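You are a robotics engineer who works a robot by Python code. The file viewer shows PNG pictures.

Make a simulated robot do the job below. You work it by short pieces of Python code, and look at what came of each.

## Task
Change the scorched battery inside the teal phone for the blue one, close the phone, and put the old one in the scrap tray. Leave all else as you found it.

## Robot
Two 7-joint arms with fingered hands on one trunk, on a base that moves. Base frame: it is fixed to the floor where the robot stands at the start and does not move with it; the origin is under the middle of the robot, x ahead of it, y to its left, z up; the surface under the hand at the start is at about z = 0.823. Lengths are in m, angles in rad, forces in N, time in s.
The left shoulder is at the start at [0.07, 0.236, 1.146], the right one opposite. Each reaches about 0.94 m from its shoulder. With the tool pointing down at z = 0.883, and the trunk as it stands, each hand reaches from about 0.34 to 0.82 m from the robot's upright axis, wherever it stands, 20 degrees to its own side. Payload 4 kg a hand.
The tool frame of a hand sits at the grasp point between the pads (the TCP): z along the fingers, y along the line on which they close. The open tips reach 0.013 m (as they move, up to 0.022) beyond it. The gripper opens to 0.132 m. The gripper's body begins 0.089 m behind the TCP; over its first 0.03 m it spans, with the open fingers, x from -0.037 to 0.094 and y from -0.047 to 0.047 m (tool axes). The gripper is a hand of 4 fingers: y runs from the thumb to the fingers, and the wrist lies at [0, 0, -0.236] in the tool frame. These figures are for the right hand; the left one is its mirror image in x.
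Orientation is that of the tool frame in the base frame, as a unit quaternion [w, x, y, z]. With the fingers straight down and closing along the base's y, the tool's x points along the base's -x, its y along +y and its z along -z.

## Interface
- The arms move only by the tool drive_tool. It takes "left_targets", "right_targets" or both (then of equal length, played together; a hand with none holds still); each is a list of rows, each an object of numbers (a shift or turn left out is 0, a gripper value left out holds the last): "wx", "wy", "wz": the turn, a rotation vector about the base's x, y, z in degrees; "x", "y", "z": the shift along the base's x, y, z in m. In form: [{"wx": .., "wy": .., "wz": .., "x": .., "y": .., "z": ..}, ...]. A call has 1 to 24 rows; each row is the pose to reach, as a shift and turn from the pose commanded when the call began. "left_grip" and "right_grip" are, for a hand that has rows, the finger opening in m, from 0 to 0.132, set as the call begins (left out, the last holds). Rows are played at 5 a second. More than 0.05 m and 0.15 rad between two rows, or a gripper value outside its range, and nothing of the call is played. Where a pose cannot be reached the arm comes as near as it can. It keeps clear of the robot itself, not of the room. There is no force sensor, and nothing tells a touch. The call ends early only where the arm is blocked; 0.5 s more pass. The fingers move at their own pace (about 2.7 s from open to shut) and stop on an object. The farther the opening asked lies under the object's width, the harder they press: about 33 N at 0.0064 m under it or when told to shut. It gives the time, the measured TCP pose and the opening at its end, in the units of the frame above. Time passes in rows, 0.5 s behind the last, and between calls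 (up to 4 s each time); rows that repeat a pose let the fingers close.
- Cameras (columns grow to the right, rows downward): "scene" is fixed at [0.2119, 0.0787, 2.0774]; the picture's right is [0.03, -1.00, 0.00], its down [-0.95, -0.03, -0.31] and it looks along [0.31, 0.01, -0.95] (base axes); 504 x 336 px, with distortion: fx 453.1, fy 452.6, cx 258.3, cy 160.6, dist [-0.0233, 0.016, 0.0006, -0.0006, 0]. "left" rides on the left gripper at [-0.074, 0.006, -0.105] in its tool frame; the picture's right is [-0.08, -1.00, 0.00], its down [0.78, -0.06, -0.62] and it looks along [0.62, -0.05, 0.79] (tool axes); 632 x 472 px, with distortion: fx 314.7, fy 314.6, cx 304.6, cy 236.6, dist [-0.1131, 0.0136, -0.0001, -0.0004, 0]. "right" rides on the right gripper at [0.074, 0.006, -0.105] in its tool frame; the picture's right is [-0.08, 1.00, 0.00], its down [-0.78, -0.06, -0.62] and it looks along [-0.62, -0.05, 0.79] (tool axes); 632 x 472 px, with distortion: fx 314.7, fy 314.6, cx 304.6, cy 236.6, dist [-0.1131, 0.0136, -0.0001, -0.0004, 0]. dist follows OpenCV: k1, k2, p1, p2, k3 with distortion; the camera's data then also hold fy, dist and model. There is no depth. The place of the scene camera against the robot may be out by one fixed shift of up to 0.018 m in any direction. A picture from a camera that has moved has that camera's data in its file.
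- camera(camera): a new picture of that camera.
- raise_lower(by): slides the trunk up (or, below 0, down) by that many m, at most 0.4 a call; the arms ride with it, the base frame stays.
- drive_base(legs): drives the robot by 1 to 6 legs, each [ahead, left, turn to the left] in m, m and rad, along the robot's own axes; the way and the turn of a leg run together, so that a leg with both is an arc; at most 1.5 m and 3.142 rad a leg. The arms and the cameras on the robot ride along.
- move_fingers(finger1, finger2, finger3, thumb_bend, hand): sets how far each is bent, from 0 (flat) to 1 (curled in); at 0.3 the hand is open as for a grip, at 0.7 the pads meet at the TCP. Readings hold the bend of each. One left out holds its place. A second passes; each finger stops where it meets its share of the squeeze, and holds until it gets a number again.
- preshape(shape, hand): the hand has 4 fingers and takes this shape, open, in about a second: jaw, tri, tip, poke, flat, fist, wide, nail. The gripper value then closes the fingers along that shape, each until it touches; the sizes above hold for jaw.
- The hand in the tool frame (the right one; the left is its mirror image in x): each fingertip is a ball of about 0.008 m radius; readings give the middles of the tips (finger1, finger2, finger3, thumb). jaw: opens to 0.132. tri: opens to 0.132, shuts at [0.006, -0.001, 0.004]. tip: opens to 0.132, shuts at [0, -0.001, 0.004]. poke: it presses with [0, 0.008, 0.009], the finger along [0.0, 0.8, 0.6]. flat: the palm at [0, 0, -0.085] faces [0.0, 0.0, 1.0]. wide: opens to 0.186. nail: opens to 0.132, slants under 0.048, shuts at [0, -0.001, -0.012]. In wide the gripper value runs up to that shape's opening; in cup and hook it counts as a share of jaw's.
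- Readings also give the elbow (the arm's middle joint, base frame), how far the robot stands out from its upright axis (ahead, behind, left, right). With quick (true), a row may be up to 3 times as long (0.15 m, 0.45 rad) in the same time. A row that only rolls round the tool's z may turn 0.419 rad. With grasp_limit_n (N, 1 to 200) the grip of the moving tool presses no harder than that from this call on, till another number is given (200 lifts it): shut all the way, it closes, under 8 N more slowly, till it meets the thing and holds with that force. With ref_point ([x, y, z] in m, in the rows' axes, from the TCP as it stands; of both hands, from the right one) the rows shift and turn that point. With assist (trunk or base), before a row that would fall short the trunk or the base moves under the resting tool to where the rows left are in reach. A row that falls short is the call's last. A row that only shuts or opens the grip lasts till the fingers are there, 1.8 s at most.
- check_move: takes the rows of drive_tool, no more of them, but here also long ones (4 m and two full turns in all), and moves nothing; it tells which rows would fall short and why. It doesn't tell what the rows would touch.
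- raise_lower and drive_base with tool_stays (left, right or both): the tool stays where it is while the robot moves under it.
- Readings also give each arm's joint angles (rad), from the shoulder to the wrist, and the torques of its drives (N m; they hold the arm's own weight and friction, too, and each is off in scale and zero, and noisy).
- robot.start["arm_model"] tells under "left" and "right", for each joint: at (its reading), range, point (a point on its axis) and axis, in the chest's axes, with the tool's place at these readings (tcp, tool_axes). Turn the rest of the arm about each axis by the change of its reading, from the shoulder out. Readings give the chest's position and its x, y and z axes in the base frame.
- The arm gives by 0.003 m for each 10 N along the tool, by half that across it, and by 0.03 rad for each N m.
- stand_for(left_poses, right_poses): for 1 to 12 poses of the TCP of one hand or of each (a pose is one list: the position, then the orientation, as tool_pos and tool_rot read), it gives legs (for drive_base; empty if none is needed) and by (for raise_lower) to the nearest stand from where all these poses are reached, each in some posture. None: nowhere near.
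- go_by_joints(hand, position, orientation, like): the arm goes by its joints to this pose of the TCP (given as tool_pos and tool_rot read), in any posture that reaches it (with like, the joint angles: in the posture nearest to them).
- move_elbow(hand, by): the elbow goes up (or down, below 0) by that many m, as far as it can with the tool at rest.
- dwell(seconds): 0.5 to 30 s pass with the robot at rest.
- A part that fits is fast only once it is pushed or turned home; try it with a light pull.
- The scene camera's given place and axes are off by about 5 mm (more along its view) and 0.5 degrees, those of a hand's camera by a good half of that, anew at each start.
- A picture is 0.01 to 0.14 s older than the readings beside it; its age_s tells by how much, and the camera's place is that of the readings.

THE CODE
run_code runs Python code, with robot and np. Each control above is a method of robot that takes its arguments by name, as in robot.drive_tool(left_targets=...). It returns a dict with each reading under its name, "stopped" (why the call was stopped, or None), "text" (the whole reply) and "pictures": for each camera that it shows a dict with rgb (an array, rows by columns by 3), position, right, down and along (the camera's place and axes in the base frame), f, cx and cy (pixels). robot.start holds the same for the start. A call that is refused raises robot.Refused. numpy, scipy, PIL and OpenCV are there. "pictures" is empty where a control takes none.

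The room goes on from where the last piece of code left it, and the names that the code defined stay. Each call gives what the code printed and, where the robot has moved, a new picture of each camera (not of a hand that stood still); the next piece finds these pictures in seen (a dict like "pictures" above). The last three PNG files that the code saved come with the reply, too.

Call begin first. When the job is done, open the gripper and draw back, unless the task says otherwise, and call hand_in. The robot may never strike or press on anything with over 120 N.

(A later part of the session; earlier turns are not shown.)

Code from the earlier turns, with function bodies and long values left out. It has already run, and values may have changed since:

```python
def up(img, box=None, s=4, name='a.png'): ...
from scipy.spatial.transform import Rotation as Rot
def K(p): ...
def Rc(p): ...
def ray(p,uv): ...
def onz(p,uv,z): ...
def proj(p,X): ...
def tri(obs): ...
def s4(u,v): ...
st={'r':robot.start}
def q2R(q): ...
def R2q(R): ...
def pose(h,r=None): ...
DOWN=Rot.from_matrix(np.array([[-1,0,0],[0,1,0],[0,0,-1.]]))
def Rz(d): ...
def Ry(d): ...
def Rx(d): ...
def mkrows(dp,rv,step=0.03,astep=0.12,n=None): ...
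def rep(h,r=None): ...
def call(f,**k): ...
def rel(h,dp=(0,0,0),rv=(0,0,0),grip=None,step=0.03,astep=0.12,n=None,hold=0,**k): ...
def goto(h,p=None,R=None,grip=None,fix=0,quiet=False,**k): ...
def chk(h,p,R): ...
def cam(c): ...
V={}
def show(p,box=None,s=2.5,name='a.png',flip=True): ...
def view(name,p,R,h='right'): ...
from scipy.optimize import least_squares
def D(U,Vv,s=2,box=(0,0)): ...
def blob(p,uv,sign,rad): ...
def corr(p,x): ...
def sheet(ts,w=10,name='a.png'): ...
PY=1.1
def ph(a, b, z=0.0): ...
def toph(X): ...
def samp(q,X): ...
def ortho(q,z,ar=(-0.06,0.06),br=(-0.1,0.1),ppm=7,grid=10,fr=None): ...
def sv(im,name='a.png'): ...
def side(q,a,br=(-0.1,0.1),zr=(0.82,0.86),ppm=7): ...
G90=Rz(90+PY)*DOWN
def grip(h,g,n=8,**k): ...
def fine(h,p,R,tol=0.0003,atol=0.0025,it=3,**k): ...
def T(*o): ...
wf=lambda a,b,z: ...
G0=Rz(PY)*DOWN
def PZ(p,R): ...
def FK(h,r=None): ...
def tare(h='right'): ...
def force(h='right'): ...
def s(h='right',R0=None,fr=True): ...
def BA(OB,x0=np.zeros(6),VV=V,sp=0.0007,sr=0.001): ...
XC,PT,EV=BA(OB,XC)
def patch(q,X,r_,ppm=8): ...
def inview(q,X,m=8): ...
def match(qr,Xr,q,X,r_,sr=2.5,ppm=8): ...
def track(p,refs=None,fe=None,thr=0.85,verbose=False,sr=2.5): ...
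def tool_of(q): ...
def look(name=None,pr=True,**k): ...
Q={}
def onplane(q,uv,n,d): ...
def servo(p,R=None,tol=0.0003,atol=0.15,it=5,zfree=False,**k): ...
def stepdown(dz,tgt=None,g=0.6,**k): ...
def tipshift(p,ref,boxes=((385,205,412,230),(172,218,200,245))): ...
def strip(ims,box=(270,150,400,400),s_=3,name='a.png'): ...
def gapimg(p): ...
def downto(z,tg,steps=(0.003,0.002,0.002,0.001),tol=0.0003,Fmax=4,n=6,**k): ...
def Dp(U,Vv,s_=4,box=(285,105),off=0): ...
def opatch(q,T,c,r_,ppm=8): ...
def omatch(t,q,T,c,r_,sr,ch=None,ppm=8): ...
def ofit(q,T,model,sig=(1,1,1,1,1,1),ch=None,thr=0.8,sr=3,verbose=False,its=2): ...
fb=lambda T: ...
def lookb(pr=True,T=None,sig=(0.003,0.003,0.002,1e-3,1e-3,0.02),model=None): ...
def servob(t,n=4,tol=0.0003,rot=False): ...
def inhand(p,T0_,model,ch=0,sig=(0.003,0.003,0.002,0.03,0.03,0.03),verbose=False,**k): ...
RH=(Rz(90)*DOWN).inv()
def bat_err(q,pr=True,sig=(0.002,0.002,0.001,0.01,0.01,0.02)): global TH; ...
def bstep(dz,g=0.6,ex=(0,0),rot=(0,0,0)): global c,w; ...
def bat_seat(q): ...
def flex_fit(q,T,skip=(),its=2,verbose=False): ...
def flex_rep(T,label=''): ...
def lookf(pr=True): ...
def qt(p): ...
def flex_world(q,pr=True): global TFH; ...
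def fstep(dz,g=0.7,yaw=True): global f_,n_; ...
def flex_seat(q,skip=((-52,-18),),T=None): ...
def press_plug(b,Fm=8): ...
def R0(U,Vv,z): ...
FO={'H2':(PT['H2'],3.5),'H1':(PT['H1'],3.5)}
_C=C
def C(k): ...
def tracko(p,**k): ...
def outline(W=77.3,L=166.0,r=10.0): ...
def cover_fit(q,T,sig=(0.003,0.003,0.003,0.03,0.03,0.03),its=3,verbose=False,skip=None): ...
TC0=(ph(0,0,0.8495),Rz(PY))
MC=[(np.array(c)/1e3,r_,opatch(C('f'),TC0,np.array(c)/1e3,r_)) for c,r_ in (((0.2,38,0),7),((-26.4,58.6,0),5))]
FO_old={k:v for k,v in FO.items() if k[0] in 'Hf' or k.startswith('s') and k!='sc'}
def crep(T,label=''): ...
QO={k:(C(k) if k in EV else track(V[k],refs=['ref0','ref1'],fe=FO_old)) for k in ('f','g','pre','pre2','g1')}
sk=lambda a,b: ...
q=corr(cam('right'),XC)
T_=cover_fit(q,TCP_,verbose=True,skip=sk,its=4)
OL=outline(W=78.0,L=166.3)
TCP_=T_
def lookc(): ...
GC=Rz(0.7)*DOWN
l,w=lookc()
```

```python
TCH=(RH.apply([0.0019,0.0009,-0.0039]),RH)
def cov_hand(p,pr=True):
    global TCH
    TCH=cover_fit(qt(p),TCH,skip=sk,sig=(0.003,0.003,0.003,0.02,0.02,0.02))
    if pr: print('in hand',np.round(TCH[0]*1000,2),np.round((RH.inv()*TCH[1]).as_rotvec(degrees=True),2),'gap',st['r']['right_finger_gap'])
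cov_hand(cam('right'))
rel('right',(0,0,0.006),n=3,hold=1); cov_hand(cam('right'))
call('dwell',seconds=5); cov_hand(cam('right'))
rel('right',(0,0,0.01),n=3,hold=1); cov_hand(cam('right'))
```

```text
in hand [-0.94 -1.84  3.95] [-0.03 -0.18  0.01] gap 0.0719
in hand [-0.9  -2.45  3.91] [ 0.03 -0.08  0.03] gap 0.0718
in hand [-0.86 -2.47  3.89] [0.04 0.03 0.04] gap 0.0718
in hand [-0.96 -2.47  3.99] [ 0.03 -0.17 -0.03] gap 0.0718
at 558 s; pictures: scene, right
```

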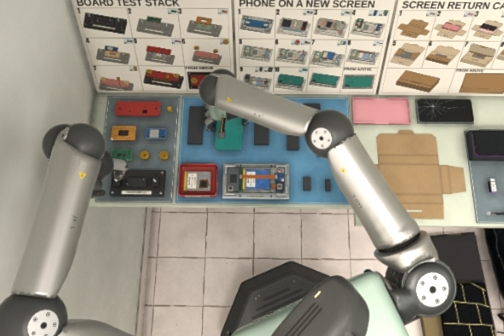

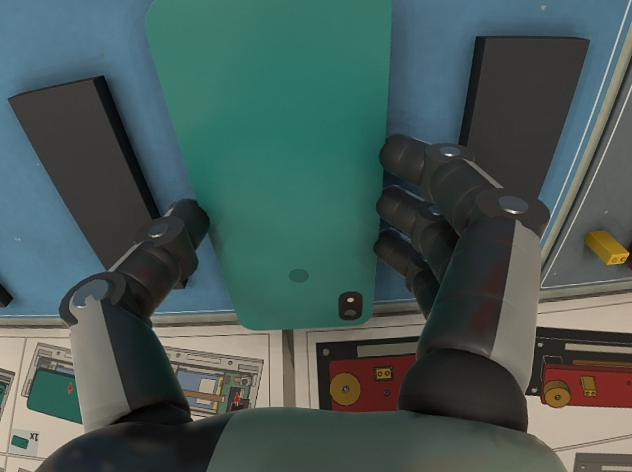

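```python
rel('right',(0,0,0.028),n=5)
goto('right',ph(-0.0023,-0.001,0.878),G90,step=0.012,astep=0.07,hold=2)
goto('right',ph(-0.0023,-0.001,0.865),G90,step=0.005,hold=2); tare()
def cov_err(pr=True):
    p=cam('right'); q=tracko(p); cov_hand(p,pr=False); tp,tR=tool_of(q)
    T_=(tp+tR.apply(TCH[0]),tR*TCH[1])
    c=(toph(T_[0])-[0.0002,0,0.8495])*1000; w=(T_[1]*Rz(PY).inv()).as_rotvec(degrees=True)
    if pr: print('cover err',np.round(c,2),'deg',np.round(w,2),'tool',np.round(toph(tp)*1000,1),'n',q.get('n'),'hand',np.round(TCH[0]*1000,1),'F',np.round(force(),1))
    st['q']=q; return c,w
for i in range(6):
    c,w=cov_err(); e=np.array([0,0,8.0])-c
    if np.abs(e[:2]).max()<0.4 and abs(e[2])<1 and abs(w[2])<0.1 and np.abs(w[:2]).max()<0.25: break
    g=0.9 if i==0 else 0.6
    rel('right',Rz(PY).apply(e)*g/1e3,-np.radians(w)*g*(np.abs(w)>[0.2,0.2,0.07]),n=2 if i==0 else 1,hold=2)
else: c,w=cov_err()
show(st['q'],None,2)
```

```text
right pos [0.5505 0.107  0.8761] rv(deg, from DOWN) [-0.13 -0.   90.97] gap 0.0718 stopped None
right pos [0.5501 0.1053 0.8666] rv(deg, from DOWN) [-0.13 -0.   90.97] gap 0.0718 stopped None
cover err [ 0.45  0.11 12.58] deg [ 0.15 -0.57 -0.23] tool [ -1.8  -0.3 866. ] n 16 hand [-0.5 -2.4  4. ] F [-0. -0. -0.]
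cover err [-0.54  0.15  7.93] deg [ 0.56  0.33 -0.23] tool [ -2.8  -0.7 861.3] n 11 hand [-0.8 -2.5  3.9] F [-0.5  0.6 -1.2]
cover err [0.2  0.02 8.26] deg [-0.05  0.43  0.32] tool [ -2.   -0.9 861.6] n 15 hand [-0.9 -2.5  3.9] F [ 0.1  0.7 -1.3]
cover err [-0.53  0.9   7.71] deg [-0.05 -0.18 -0.29] tool [ -2.8  -0.  861.2] n 15 hand [-1.  -2.4  4. ] F [-0.7  0.7 -0.7]
cover err [-0.92  0.71  8.36] deg [-0.12 -0.21  0.19] tool [ -3.1  -0.2 861.9] n 16 hand [-0.9 -2.4  4. ] F [-0.2  0.5  0.9]
cover err [ 0.07 -0.44  8.66] deg [-0.17 -0.09  0.31] tool [ -2.2  -1.3 862.1] n 15 hand [-0.9 -2.5  3.9] F [-0.5  0.8 -2. ]
cover err [ 0.66 -0.51  7.76] deg [-0.13 -0.04 -0.27] tool [ -1.6  -1.3 861.2] n 15 hand [-0.8 -2.5  3.9] F [-0.4  0.8 -0.5]
at 572 s; pictures: scene, right, a.png
```

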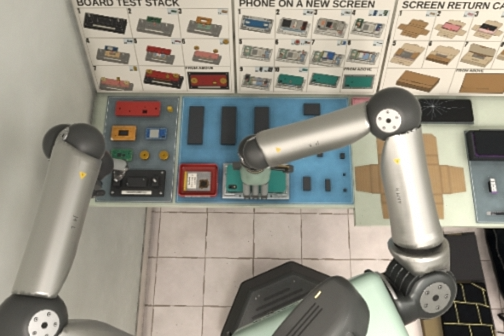

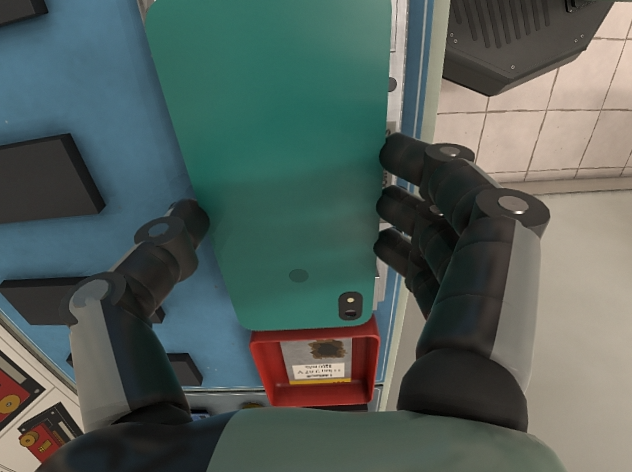

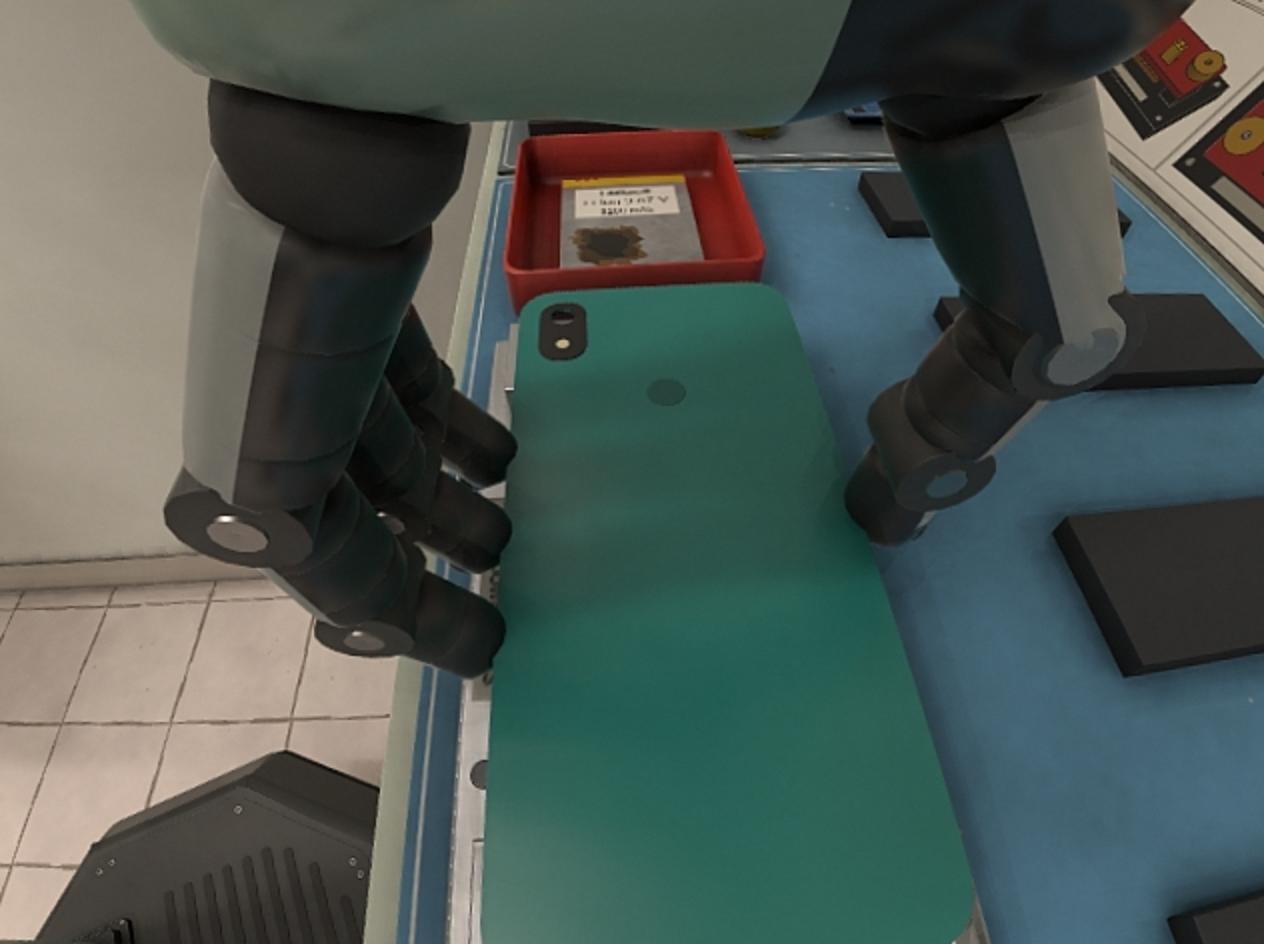

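```python
def cstep(dz,g=0.5,yaw=0,ex=(0,0)):
    global c,w
    d=np.r_[np.clip(-c[:2]*g,-0.7,0.7)+np.array(ex),dz]/1e3
    rel('right',Rz(PY).apply(d),(0,0,np.radians(yaw)),n=1,hold=2); c,w=cov_err()
cstep(-0.5,yaw=-0.22)
cstep(-0.5,yaw=max(0.06,-w[2]-0.38))
cstep(-1.5); cstep(-1.5)
```

```text
cover err [ 0.58 -0.36  7.81] deg [-0.15 -0.06 -0.25] tool [ -1.7  -1.2 861.2] n 16 hand [-0.8 -2.5  3.9] F [-0.4  0.7  0.3]
cover err [ 0.07 -0.27  6.97] deg [-0.16 -0.13 -0.28] tool [ -2.2  -1.2 860.5] n 15 hand [-1.  -2.4  4.1] F [-0.3  0.5 -0.7]
cover err [0.62 0.43 4.82] deg [-0.22 -0.04 -0.21] tool [ -1.6  -0.3 858.2] n 15 hand [-0.8 -2.5  3.8] F [-0.1  0.1 -0.1]
cover err [-0.06  0.26  3.84] deg [-0.14 -0.08 -0.26] tool [ -2.3  -0.5 857.2] n 16 hand [-0.8 -2.5  3.9] F [0.  0.8 0.4]
at 574 s; pictures: scene, right
```

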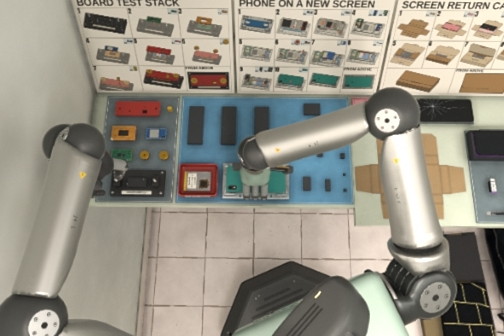

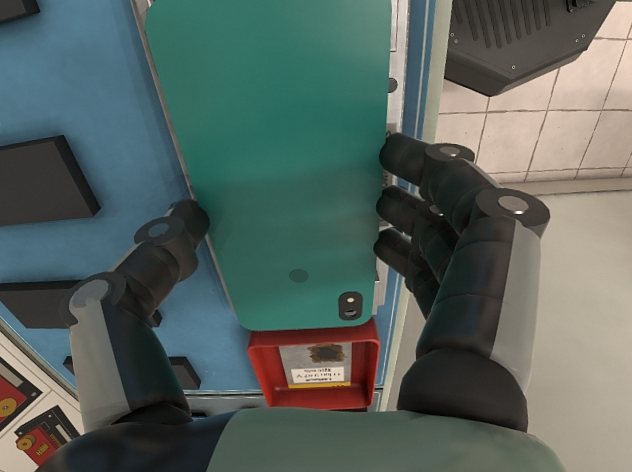

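```python
import inspect
c,w=cov_err()
print(force())
sv(cam('right')['rgb'],'r.png')
```

```text
cover err [-0.17  0.19  3.94] deg [-0.16 -0.07 -0.29] tool [ -2.4  -0.6 857.3] n 15 hand [-0.8 -2.5  3.9] F [0.  0.8 0.4]
[0.0498 0.841  0.3935]
at 574 s; pictures: r.png
```

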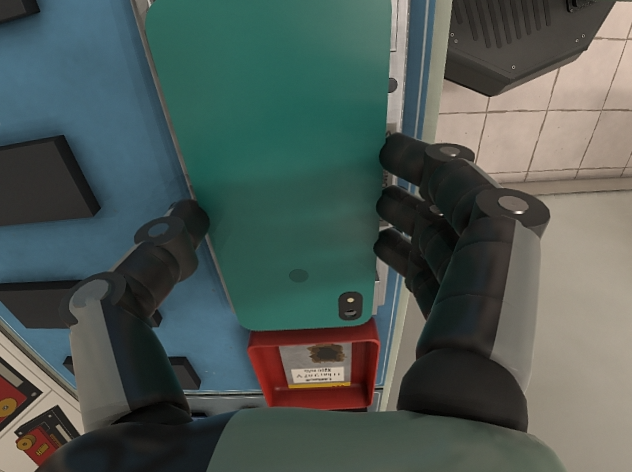

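```python
for i in range(4):
    if abs(w[2])<0.15: break
    cstep(0,g=0.5,yaw=0.15 if w[2]<0 else -0.1)
```

```text
cover err [-0.13  0.26  3.93] deg [-0.16 -0.04 -0.28] tool [ -2.4  -0.5 857.3] n 15 hand [-0.8 -2.5  3.9] F [-0.3  0.2 -0.2]
cover err [ 0.65 -0.82  3.06] deg [-0.18 -0.08 -0.24] tool [ -1.6  -1.6 856.4] n 16 hand [-0.8 -2.5  3.9] F [-0.   1.3 -0.7]
cover err [-0.15  0.52  3.46] deg [ 0.32 -0.08  0.25] tool [ -2.4  -0.3 856.8] n 16 hand [-0.8 -2.5  3.9] F [-0.2  0.7 -0.2]
cover err [-0.13  0.4   3.44] deg [ 0.31 -0.05  0.24] tool [ -2.4  -0.4 856.8] n 17 hand [-0.8 -2.5  3.9] F [ 0.   0.5 -1.2]
at 577 s; pictures: scene
```

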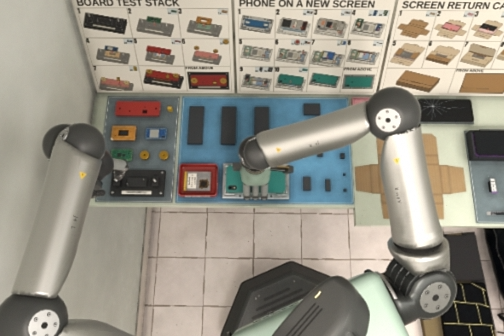

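```python
for i in range(5):
    cstep(-0.8,g=0.5,yaw=-0.05 if w[2]>0.15 else 0)
    if force()[2]>5 or c[2]<0.3: break
sv(cam('right')['rgb'],'r.png')
```

```text
cover err [ 0.65 -0.53  2.59] deg [0.24 0.01 0.27] tool [ -1.6  -1.3 855.9] n 17 hand [-0.8 -2.5  3.8] F [-0.4  1.  -1.2]
cover err [-0.15  0.59  1.94] deg [ 0.25 -0.04  0.23] tool [ -2.4  -0.2 855.3] n 14 hand [-0.8 -2.5  3.8] F [-0.5  0.2  0.3]
cover err [0.35 0.63 1.28] deg [-0.12 -0.04 -0.19] tool [ -1.9  -0.2 854.7] n 18 hand [-0.8 -2.4  3.9] F [-0.7  0.6 -0.4]
cover err [ 0.1  -0.25  0.57] deg [ 0.25  0.03 -0.2 ] tool [ -2.1  -1.1 853.9] n 16 hand [-0.8 -2.5  3.9] F [-0.8  0.3  1.3]
cover err [-0.07 -0.25 -0.4 ] deg [ 0.02 -0.12 -0.16] tool [ -2.4  -1.1 852.9] n 17 hand [-0.8 -2.5  3.8] F [ 0.4  0.7 -1.2]
at 581 s; pictures: scene, right, r.png
```

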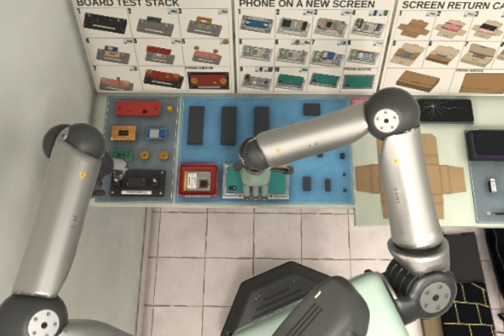

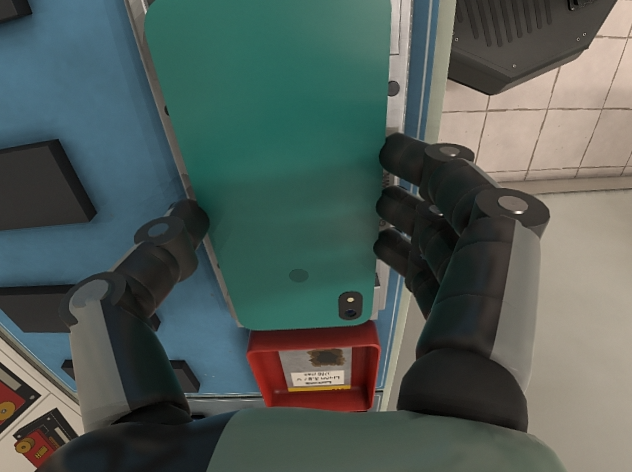

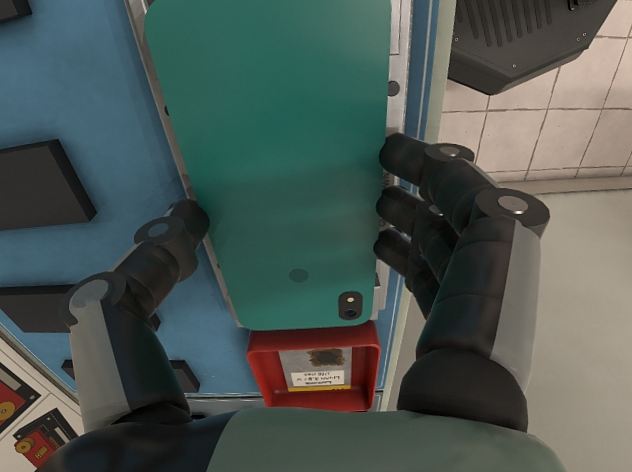

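```python
for i in range(3):
    cstep(-0.6,g=0.3)
    if force()[2]>4: break
sv(cam('right')['rgb'],'r.png')
```

```text
cover err [-0.12 -0.26 -0.32] deg [ 0.09 -0.12 -0.13] tool [ -2.4  -1.1 853. ] n 16 hand [-0.8 -2.5  3.9] F [ 0.   0.4 -0.1]
cover err [-0.11 -0.26 -0.33] deg [ 0.09 -0.12 -0.12] tool [ -2.4  -1.1 853. ] n 16 hand [-0.8 -2.5  3.8] F [-0.1  0.8 -0.4]
cover err [ 0.2  -0.13 -0.59] deg [ 0.09  0.   -0.02] tool [ -2.2  -0.9 852.6] n 18 hand [-0.8 -2.6  3.7] F [0.5 1.  0.4]
at 583 s; pictures: scene, r.png
```

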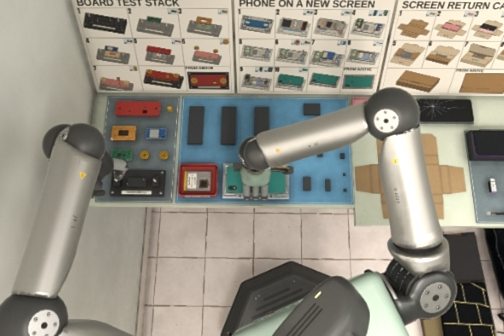

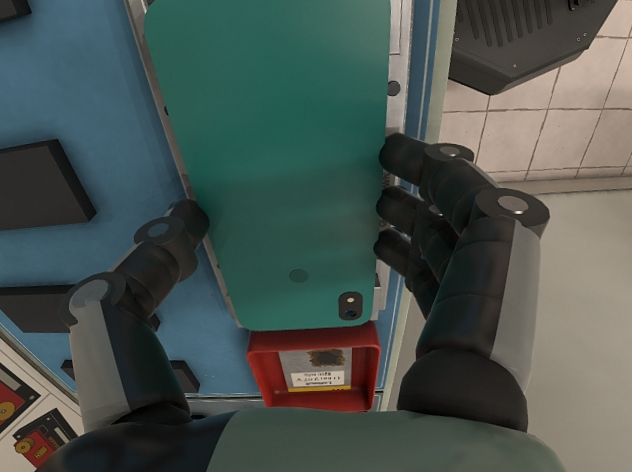

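```python
grip('right',0.09,n=6)
rel('right',(0,0,0.016),n=3,hold=2)
q=tracko(cam('right')); tp,tR=tool_of(q); print(np.round(toph(tp)*1000,1), force())
T_=cover_fit(q,TC0,skip=sk); crep(T_)
sv(q['rgb'],'r.png')
```

```text
grip 0.09 gap 0.0891 tips [[0.0228, 0.0528, 0.0056], [-0.0002, 0.0531, 0.0053], [-0.0236, 0.0527, 0.0048], [0.0004, -0.0552, 0.0042]] [0.43, 0.43, 0.43, 0.43]
[ -3.7  -0.9 867.3] [-0.2954  0.6516 -0.6637]
 cover [ 0.11 -0.17  0.22] [-0.04  0.05 -0.06]
at 586 s; pictures: scene, right, r.png
```

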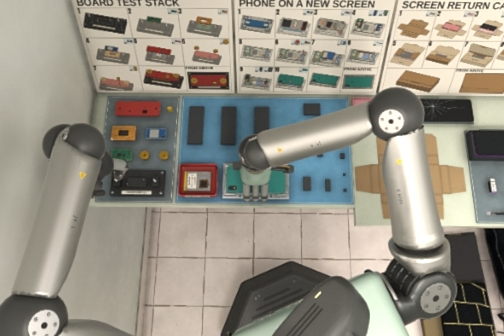

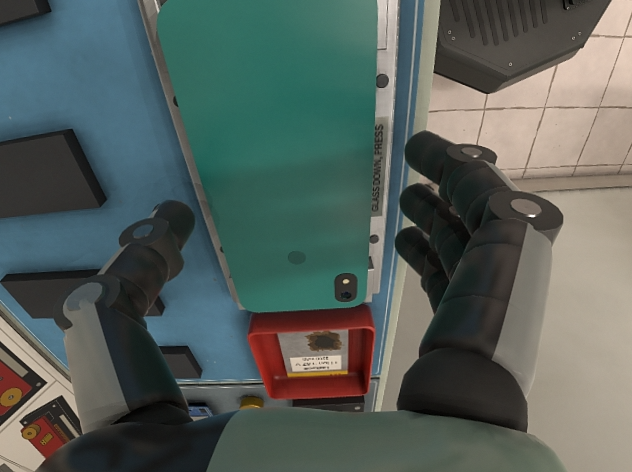

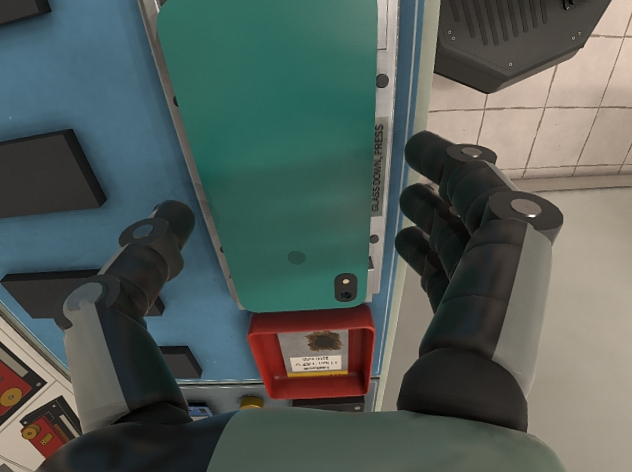

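```python
rel('right',(0.003,0.001,0.008),n=2,hold=1)
grip('right',0.022,n=10,grasp_limit_n=200)
def lk():
    q=tracko(cam('right')); tp,tR=tool_of(q); st['q']=q; F=force()
    print('tool',np.round(toph(tp)*1000,1),'meas z',round(pose('right')[0][2]*1000,1),'n',q.get('n'),'F',np.round(F,1),'tips',np.round(np.array(st['r']['right_fingertips'])[:,1:]*1000,1).tolist()); return toph(tp),F
lk()
rel('right',(0,0,-0.007),n=2,hold=2); tare(); lk()
sv(st['q']['rgb'],'r.png')
```

```text
grip 0.022 gap 0.0219 tips [[0.0227, 0.0193, 0.0045], [-0.0003, 0.0194, 0.0048], [-0.0226, 0.02, 0.0048], [0.0, -0.0208, 0.0034]] [0.64, 0.63, 0.64, 0.64]
tool [ -0.6   0.8 876.2] meas z 876.4 n 12 F [-0.6  0.6  0.8] tips [[19.3, 4.5], [19.4, 4.8], [20.0, 4.8], [-20.8, 3.4]]
tool [ -0.3   0.9 868.8] meas z 869.1 n 14 F [-0. -0. -0.] tips [[19.3, 4.5], [19.4, 4.8], [20.0, 4.8], [-20.8, 3.4]]
at 592 s; pictures: scene, right, r.png
```

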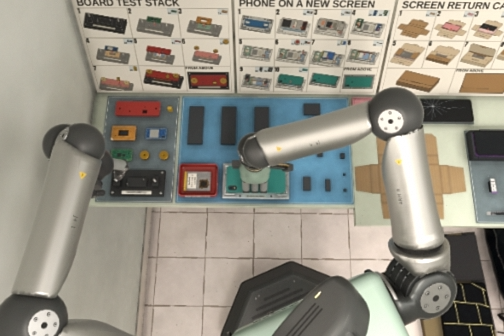

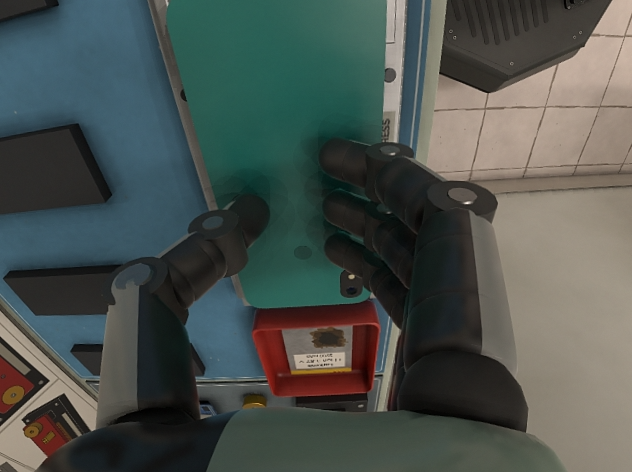

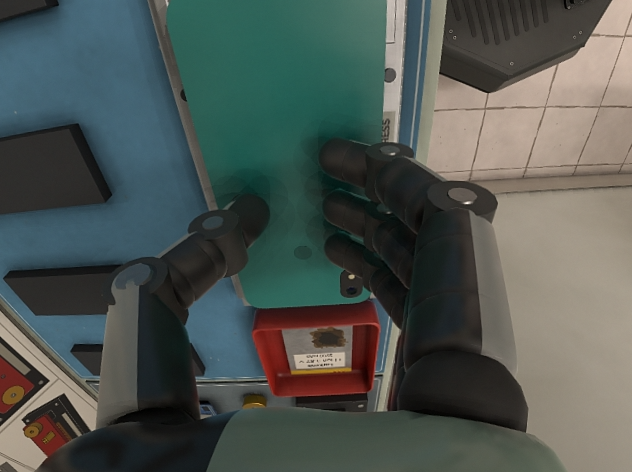

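```python
def press(Fmax=22,first=0.003,nmax=14):
    tot=first
    rel('right',(0,0,-first),n=1,hold=2); p,F=lk()
    for i in range(nmax):
        if F[2]>Fmax: break
        rel('right',(0,0,-0.0012),n=1,hold=2); tot+=0.0012; p,F=lk()
    rel('right',(0,0,0),n=4); lk(); im=st['q']['rgb']
    rel('right',(0,0,tot),n=3,hold=2); lk()
    return im
sv(press(),'r.png')
```

```text
tool [  0.1   0.5 865.3] meas z 865.9 n 15 F [-0.  -0.4 -0.1] tips [[19.3, 4.5], [19.4, 4.8], [20.0, 4.8], [-20.8, 3.4]]
tool [ -0.3   0.6 864.7] meas z 865.4 n 15 F [-0.3 -0.5 -0. ] tips [[19.3, 4.5], [19.4, 4.8], [20.0, 4.8], [-20.8, 3.4]]
tool [  0.5   0.6 864.3] meas z 864.7 n 13 F [ 0.2 -0.7  2.8] tips [[19.3, 4.5], [19.4, 4.8], [20.0, 4.8], [-19.9, 3.4]]
tool [  0.4   0.6 863.9] meas z 864.5 n 14 F [ 0.  -1.1  4. ] tips [[19.3, 4.5], [19.4, 4.8], [20.0, 4.8], [-19.9, 3.4]]
tool [  0.2   0.9 863.5] meas z 863.6 n 13 F [-0.8  0.6  6.8] tips [[17.3, 4.8], [16.5, 5.4], [18.4, 4.6], [-17.6, 2.8]]
tool [  0.2   0.6 864.4] meas z 863.5 n 14 F [-0.8 -0.4 12.7] tips [[19.2, 4.9], [19.5, 4.4], [20.6, 4.9], [-21.8, 4.1]]
tool [  0.1   0.6 864.4] meas z 863.6 n 14 F [-0.6 -0.6 13. ] tips [[20.1, 6.2], [20.6, 5.9], [20.6, 4.9], [-21.8, 4.1]]
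tool [  0.2   0.8 864.6] meas z 863.6 n 12 F [-2.3 -3.1 19.6] tips [[20.4, 5.9], [20.6, 5.9], [19.4, 4.8], [-21.8, 4.1]]
tool [  0.8   0.7 864.1] meas z 864.4 n 14 F [ 0.4 -2.2 20.7] tips [[18.4, 5.3], [16.8, 4.7], [19.4, 4.8], [-21.8, 4.1]]
tool [  0.9   0.8 864.1] meas z 864.4 n 14 F [-0.3 -4.  23.4] tips [[19.0, 5.0], [18.4, 5.0], [19.4, 4.8], [-21.8, 4.1]]
tool [  0.6   0.9 864.2] meas z 864.5 n 14 F [-0.7 -4.4 23.1] tips [[19.0, 5.0], [18.4, 5.0], [19.4, 4.8], [-21.8, 4.1]]
tool [ -0.1   0.1 868.2] meas z 868.8 n 15 F [-0.1 -0.4  0.8] tips [[18.2, 6.3], [18.4, 5.0], [19.4, 4.8], [-21.8, 4.1]]
at 603 s; pictures: scene, r.png
```

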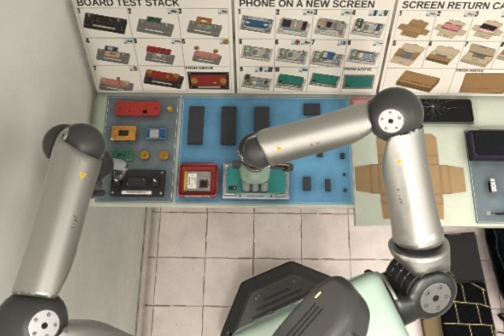

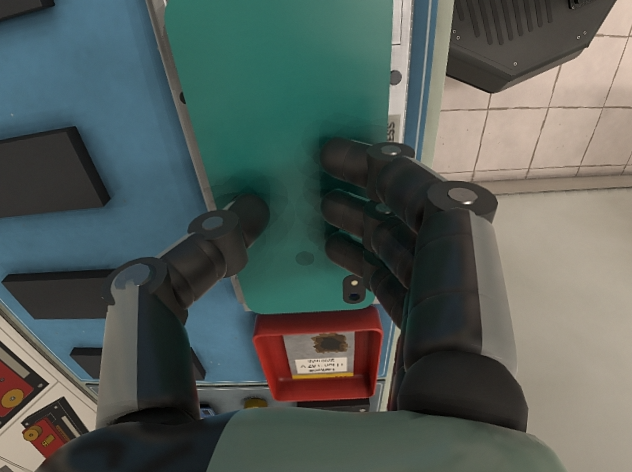

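```python
rel('right',Rz(PY).apply((0,-0.04,0.0008)),n=3,hold=2); tare(); lk()
im1=press(Fmax=19)
rel('right',Rz(PY).apply((0,0.064,0.0005)),n=4,hold=2); tare(); lk()
sv(im1,'r1.png'); sv(st['q']['rgb'],'r2.png')
```

```text
tool [  0.7 -39.9 868.7] meas z 870.3 n 12 F [-0. -0. -0.] tips [[18.6, 5.2], [18.4, 5.0], [19.4, 4.8], [-20.6, 2.6]]
tool [  2.  -39.8 866. ] meas z 867.8 n 13 F [-0.3 -0.6  1.3] tips [[18.6, 5.2], [18.4, 5.0], [19.4, 4.8], [-20.6, 2.6]]
tool [  1.  -40.  864.7] meas z 864.8 n 13 F [-0.5 -0.4  1.3] tips [[18.6, 5.2], [18.4, 5.0], [19.4, 4.8], [-20.6, 2.6]]
tool [  0.7 -40.1 863.9] meas z 865.1 n 13 F [-0.2 -0.2  1. ] tips [[18.6, 5.2], [18.4, 5.0], [19.4, 4.8], [-20.6, 2.6]]
tool [  0.4 -40.1 863.6] meas z 864.7 n 13 F [-0.4 -0.7  5.6] tips [[18.6, 5.2], [18.4, 5.0], [19.4, 4.8], [-20.6, 2.6]]
tool [  0.4 -40.3 863.8] meas z 864.9 n 12 F [ 1.  -0.8  7.6] tips [[18.6, 5.2], [18.4, 5.0], [19.4, 4.8], [-20.6, 2.6]]
tool [  0.3 -40.3 863.8] meas z 864.8 n 12 F [ 0.5 -1.5 11.6] tips [[18.6, 5.2], [18.4, 5.0], [19.4, 4.8], [-20.6, 2.6]]
tool [ -0.  -40.  863.7] meas z 865.8 n 11 F [-0.5 -2.6 15.4] tips [[17.9, 4.8], [18.4, 5.0], [19.4, 4.8], [-20.9, 2.9]]
tool [ -0.1 -40.1 863.8] meas z 865.7 n 11 F [-0.4 -3.1 18.4] tips [[18.9, 5.3], [18.4, 5.0], [19.4, 4.8], [-20.9, 2.9]]
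tool [  0.3 -39.9 863.8] meas z 865.9 n 12 F [-1.3 -3.7 22.5] tips [[18.9, 5.3], [19.8, 5.1], [19.4, 4.8], [-19.3, 4.1]]
tool [  0.2 -39.9 863.8] meas z 865.8 n 13 F [-2.3 -4.  21.3] tips [[18.9, 5.3], [19.8, 5.1], [19.4, 4.8], [-20.9, 3.5]]
tool [  0.2 -39.7 869.8] meas z 871.1 n 8 F [-0.   0.1  0.4] tips [[18.9, 5.3], [19.8, 5.1], [19.4, 4.8], [-21.4, 4.7]]
tool [ -0.6  23.8 870.1] meas z 869.9 n 9 F [-0. -0. -0.] tips [[18.9, 5.3], [19.8, 5.1], [19.4, 4.8], [-20.2, 3.5]]
at 615 s; pictures: scene, right, r1.png, r2.png
```

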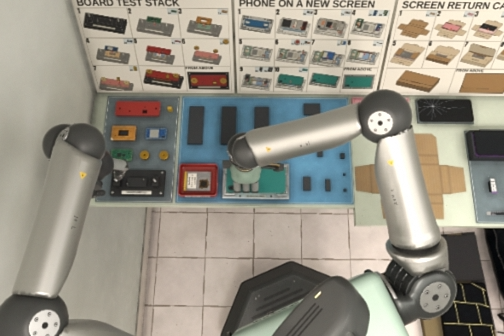

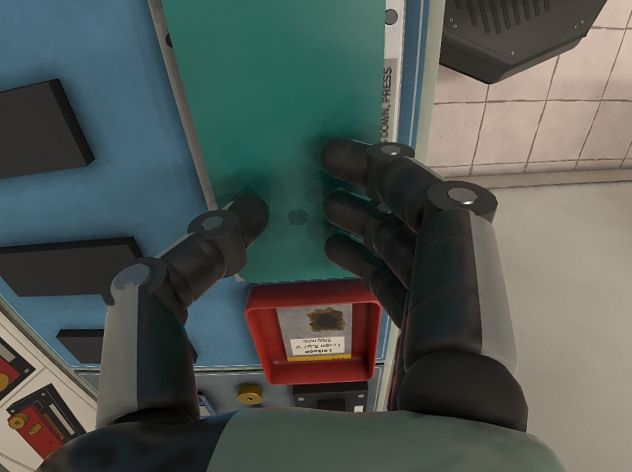

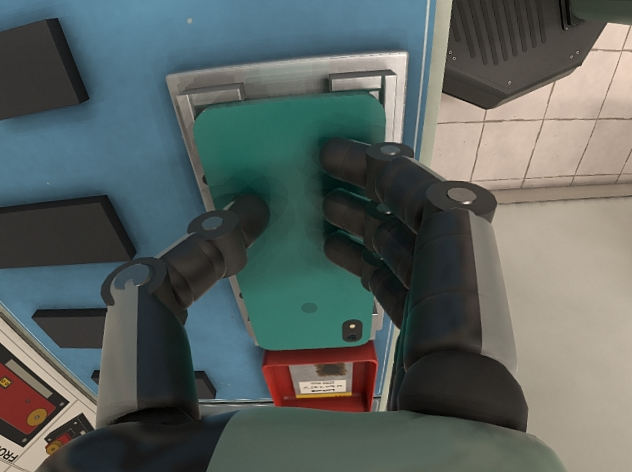

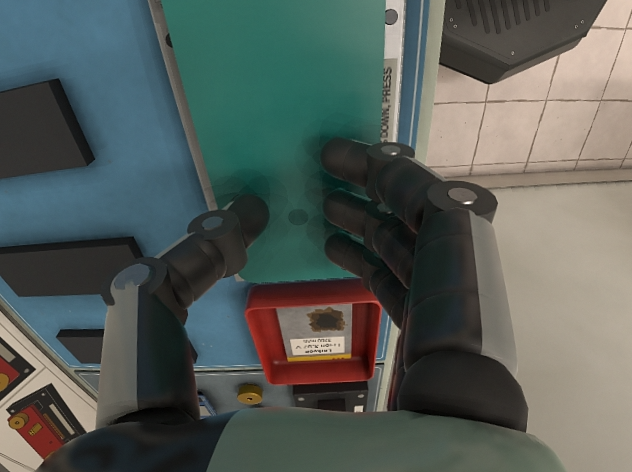

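```python
im1=press(Fmax=19,first=0.004)
rel('right',Rz(PY).apply((0,-0.024,0.006)),n=3,hold=1)
grip('right',0.11,n=12)
rel('right',(0,0,-0.006),n=2,hold=2)
q=tracko(cam('right')); tp,tR=tool_of(q); print(np.round(toph(tp)*1000,1), force())
T_=cover_fit(q,TC0,skip=sk); crep(T_)
sv(im1,'r1.png')
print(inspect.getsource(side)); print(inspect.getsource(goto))
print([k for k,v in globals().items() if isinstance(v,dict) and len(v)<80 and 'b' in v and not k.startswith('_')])
```

```text
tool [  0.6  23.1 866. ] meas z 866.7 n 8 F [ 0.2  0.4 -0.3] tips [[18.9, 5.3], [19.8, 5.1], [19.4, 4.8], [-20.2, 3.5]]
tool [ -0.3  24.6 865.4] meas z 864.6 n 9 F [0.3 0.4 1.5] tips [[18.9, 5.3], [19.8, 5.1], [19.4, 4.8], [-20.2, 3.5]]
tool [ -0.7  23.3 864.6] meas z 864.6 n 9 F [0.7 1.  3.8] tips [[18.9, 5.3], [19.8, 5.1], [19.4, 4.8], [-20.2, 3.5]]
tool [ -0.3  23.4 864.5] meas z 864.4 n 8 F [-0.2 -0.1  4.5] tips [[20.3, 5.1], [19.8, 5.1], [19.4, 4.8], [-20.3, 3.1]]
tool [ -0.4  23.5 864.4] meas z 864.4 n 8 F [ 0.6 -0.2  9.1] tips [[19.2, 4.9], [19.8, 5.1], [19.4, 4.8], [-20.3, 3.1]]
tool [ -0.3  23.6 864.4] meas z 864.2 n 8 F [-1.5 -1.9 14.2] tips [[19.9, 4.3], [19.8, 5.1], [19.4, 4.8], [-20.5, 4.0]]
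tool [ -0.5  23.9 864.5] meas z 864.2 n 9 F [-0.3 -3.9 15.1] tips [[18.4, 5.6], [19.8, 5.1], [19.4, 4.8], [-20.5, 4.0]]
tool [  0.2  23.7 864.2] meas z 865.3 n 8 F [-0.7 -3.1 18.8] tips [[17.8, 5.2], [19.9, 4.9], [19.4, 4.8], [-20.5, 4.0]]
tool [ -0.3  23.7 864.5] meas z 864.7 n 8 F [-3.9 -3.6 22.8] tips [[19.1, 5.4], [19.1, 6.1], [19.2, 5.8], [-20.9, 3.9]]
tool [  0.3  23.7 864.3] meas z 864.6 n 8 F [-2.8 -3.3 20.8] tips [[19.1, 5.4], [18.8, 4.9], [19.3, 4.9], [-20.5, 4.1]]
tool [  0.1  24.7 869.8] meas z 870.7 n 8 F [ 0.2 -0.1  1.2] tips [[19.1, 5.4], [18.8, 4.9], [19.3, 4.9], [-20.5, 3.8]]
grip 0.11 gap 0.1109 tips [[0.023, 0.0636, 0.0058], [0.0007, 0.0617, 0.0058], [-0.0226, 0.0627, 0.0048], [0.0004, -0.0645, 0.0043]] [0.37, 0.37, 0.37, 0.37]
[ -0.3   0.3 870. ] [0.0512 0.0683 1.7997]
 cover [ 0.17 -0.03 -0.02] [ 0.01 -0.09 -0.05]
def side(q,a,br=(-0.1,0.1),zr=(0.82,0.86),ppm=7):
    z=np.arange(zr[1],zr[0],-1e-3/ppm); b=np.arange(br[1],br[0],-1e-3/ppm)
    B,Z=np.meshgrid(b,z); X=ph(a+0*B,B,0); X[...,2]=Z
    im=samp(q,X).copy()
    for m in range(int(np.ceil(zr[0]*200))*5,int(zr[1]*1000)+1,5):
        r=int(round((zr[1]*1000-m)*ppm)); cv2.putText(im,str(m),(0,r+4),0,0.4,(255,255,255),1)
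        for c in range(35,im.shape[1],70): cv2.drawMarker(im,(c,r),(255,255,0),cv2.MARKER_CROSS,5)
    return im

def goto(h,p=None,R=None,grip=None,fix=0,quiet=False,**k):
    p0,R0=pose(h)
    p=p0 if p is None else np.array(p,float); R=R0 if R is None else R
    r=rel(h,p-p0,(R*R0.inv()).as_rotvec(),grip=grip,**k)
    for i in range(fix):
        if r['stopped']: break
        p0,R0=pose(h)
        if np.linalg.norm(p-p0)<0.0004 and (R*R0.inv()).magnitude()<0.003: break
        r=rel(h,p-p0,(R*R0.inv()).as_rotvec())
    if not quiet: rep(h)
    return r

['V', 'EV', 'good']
at 630 s; pictures: scene, right, r1.png
```

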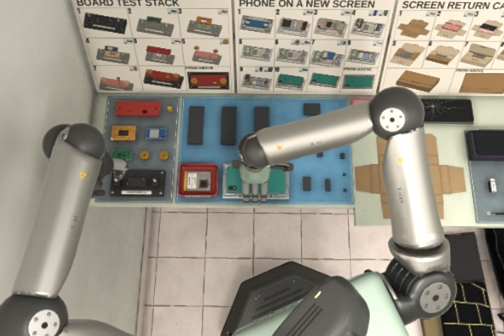

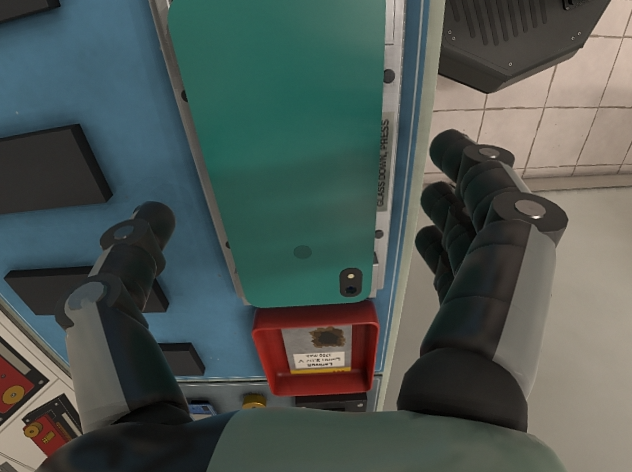

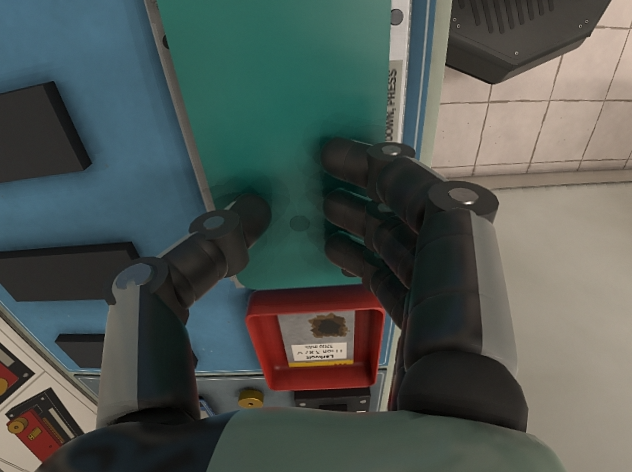

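```python
rel('right',(0,0,0.08),n=4)
print(V['b']['position'], tool_of(V['b'])[0])
tb,Rb=tool_of(V['b'])
print((Rb*DOWN.inv()).as_rotvec(degrees=True))
print(pose('right')[0], st['r']['right_elbow'] if 'right_elbow' in st['r'] else list(st['r'].keys()))
sv(V['b']['rgb'],'b.png')
```

```text
[0.3433 0.0973 0.938 ] [0.4625 0.0879 0.8801]
[  0.0589 -29.7875   0.3579]
[0.5513 0.1041 0.9513] [0.5278, -0.1754, 1.3651]
at 631 s; pictures: scene, right, b.png
```

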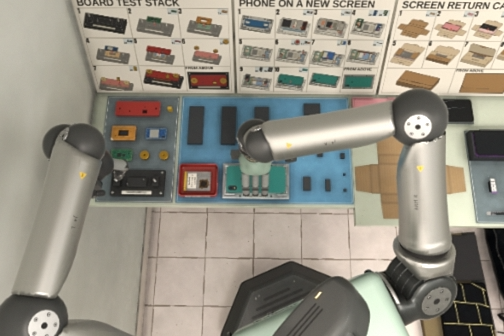

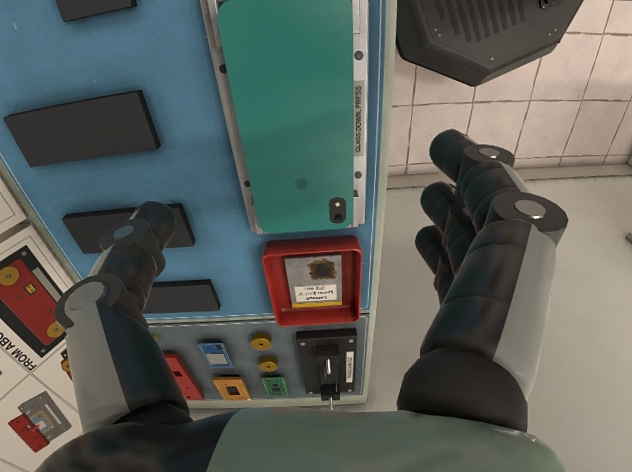

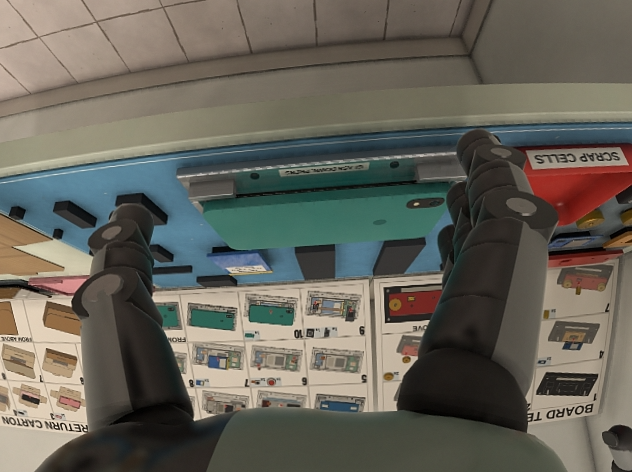

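```python
R_=Ry(-30)*DOWN
r=chk('right',(0.47,0.09,0.93),R_)
r=chk('right',(0.4625,0.088,0.885),R_)
print({k:st['r'][k] for k in st['r'] if 'stands' in k or 'chest' in k or 'elbow' in k or 'base' in k})
```

```text
every row is in reach
right fingertips at the last pose, as now bent (base frame): [[0.455, 0.155, 0.912], [0.474, 0.154, 0.923], [0.494, 0.155, 0.936], [0.474, 0.028, 0.925]]
every row is in reach
right fingertips at the last pose, as now bent (base frame): [[0.447, 0.153, 0.867], [0.467, 0.152, 0.878], [0.486, 0.153, 0.891], [0.466, 0.026, 0.88]]
{'left_elbow': [0.1778, 0.4127, 1.3876], 'right_elbow': [0.5278, -0.1754, 1.3651], 'stands out': [0.653, 0.288, 0.474, 0.363], 'chest position': [0.1041, -0.0488, 1.1417], 'chest axes': [[0.9063, 0.4226, -0.0034], [-0.4226, 0.9063, -0.0007], [0.0027, 0.0021, 1.0]]}
at 631 s; pictures: scene
```

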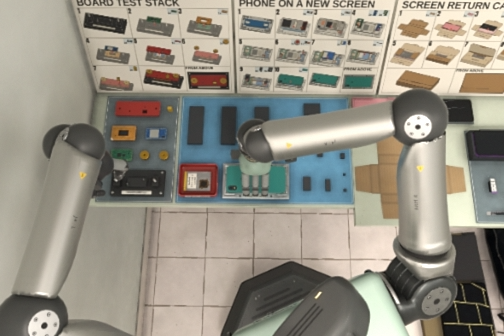

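```python
goto('right',(0.47,0.09,0.95),R_,step=0.02,astep=0.1)
goto('right',(0.4625,0.088,0.885),R_,step=0.02,hold=2)
q=corr(cam('right'),XC)
qb=V['b']
try:
    qb=corr(V['b'],XC)
except Exception as e: print(e)
A=side(qb,-0.039,ppm=6); B=side(q,-0.039,ppm=6)
sv(np.vstack([A,B]),'side.png')
```

```text
right pos [0.4719 0.0922 0.9493] rv(deg, from DOWN) [  0.   -30.13  -0.12] gap 0.1109 stopped None
right pos [0.4629 0.0885 0.8845] rv(deg, from DOWN) [  0.   -30.13   0.  ] gap 0.1109 stopped None
at 636 s; pictures: scene, right, side.png
```

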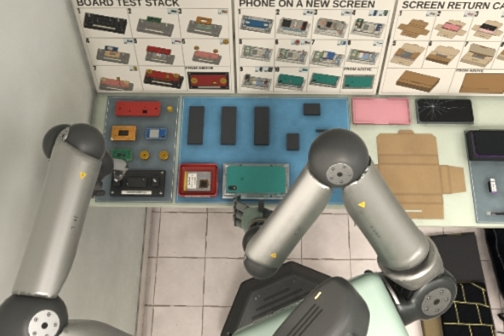

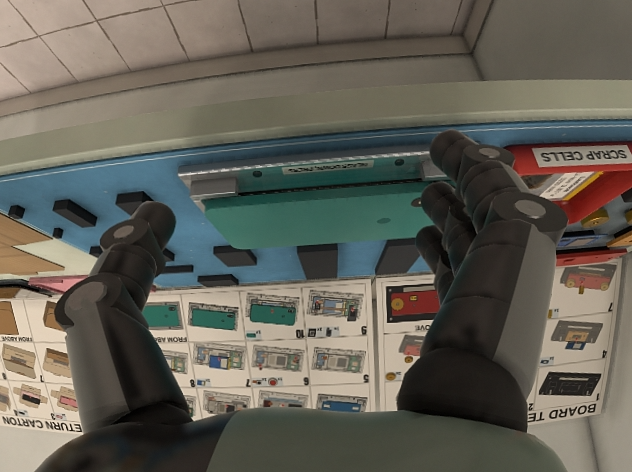

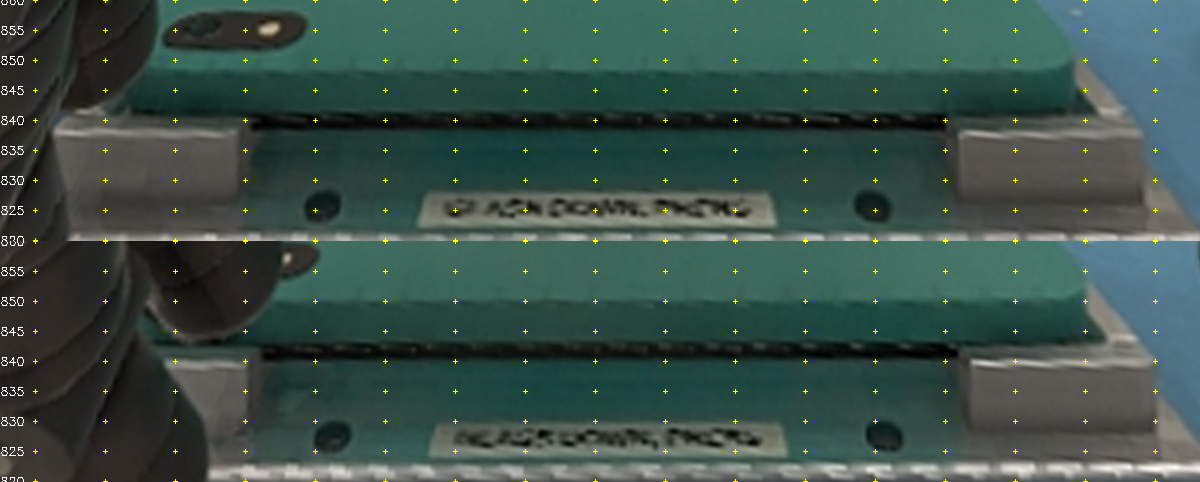

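```python
goto('right',(0.47,0.07,0.97),R_,step=0.02)
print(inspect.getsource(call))
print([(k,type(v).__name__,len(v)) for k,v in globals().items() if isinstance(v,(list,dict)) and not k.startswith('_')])
print(list(st.keys()), list(V.keys()))
```

```text
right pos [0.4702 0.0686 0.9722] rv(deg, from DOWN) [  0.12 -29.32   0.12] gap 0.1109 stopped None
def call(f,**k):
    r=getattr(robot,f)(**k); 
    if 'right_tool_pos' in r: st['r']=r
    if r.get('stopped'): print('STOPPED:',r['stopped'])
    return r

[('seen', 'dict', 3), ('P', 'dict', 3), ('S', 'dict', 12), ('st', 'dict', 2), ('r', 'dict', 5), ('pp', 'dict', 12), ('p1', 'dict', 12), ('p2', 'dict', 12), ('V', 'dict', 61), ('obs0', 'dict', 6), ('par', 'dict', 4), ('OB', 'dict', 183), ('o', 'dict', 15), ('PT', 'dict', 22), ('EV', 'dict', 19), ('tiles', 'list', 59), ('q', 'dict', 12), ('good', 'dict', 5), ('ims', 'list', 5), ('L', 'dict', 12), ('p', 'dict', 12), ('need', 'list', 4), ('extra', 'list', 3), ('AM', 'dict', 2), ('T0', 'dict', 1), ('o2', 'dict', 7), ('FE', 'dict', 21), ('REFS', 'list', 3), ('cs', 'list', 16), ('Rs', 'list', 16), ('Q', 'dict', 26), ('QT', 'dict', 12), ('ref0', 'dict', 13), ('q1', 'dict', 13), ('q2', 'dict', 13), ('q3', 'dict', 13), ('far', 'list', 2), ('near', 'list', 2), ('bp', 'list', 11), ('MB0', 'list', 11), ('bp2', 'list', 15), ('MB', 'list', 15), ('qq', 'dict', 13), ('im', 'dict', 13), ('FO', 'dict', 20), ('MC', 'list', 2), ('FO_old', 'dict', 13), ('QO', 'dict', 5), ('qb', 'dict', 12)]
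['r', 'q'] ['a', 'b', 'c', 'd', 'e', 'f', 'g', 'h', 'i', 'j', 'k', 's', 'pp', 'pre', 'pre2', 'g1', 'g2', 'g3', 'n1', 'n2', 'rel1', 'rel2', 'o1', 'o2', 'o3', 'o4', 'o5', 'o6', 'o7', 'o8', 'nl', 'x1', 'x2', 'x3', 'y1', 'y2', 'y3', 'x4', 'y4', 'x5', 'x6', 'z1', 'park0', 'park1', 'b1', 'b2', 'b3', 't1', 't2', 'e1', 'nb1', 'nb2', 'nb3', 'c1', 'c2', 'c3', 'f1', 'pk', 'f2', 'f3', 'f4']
at 638 s; pictures: scene, right
```

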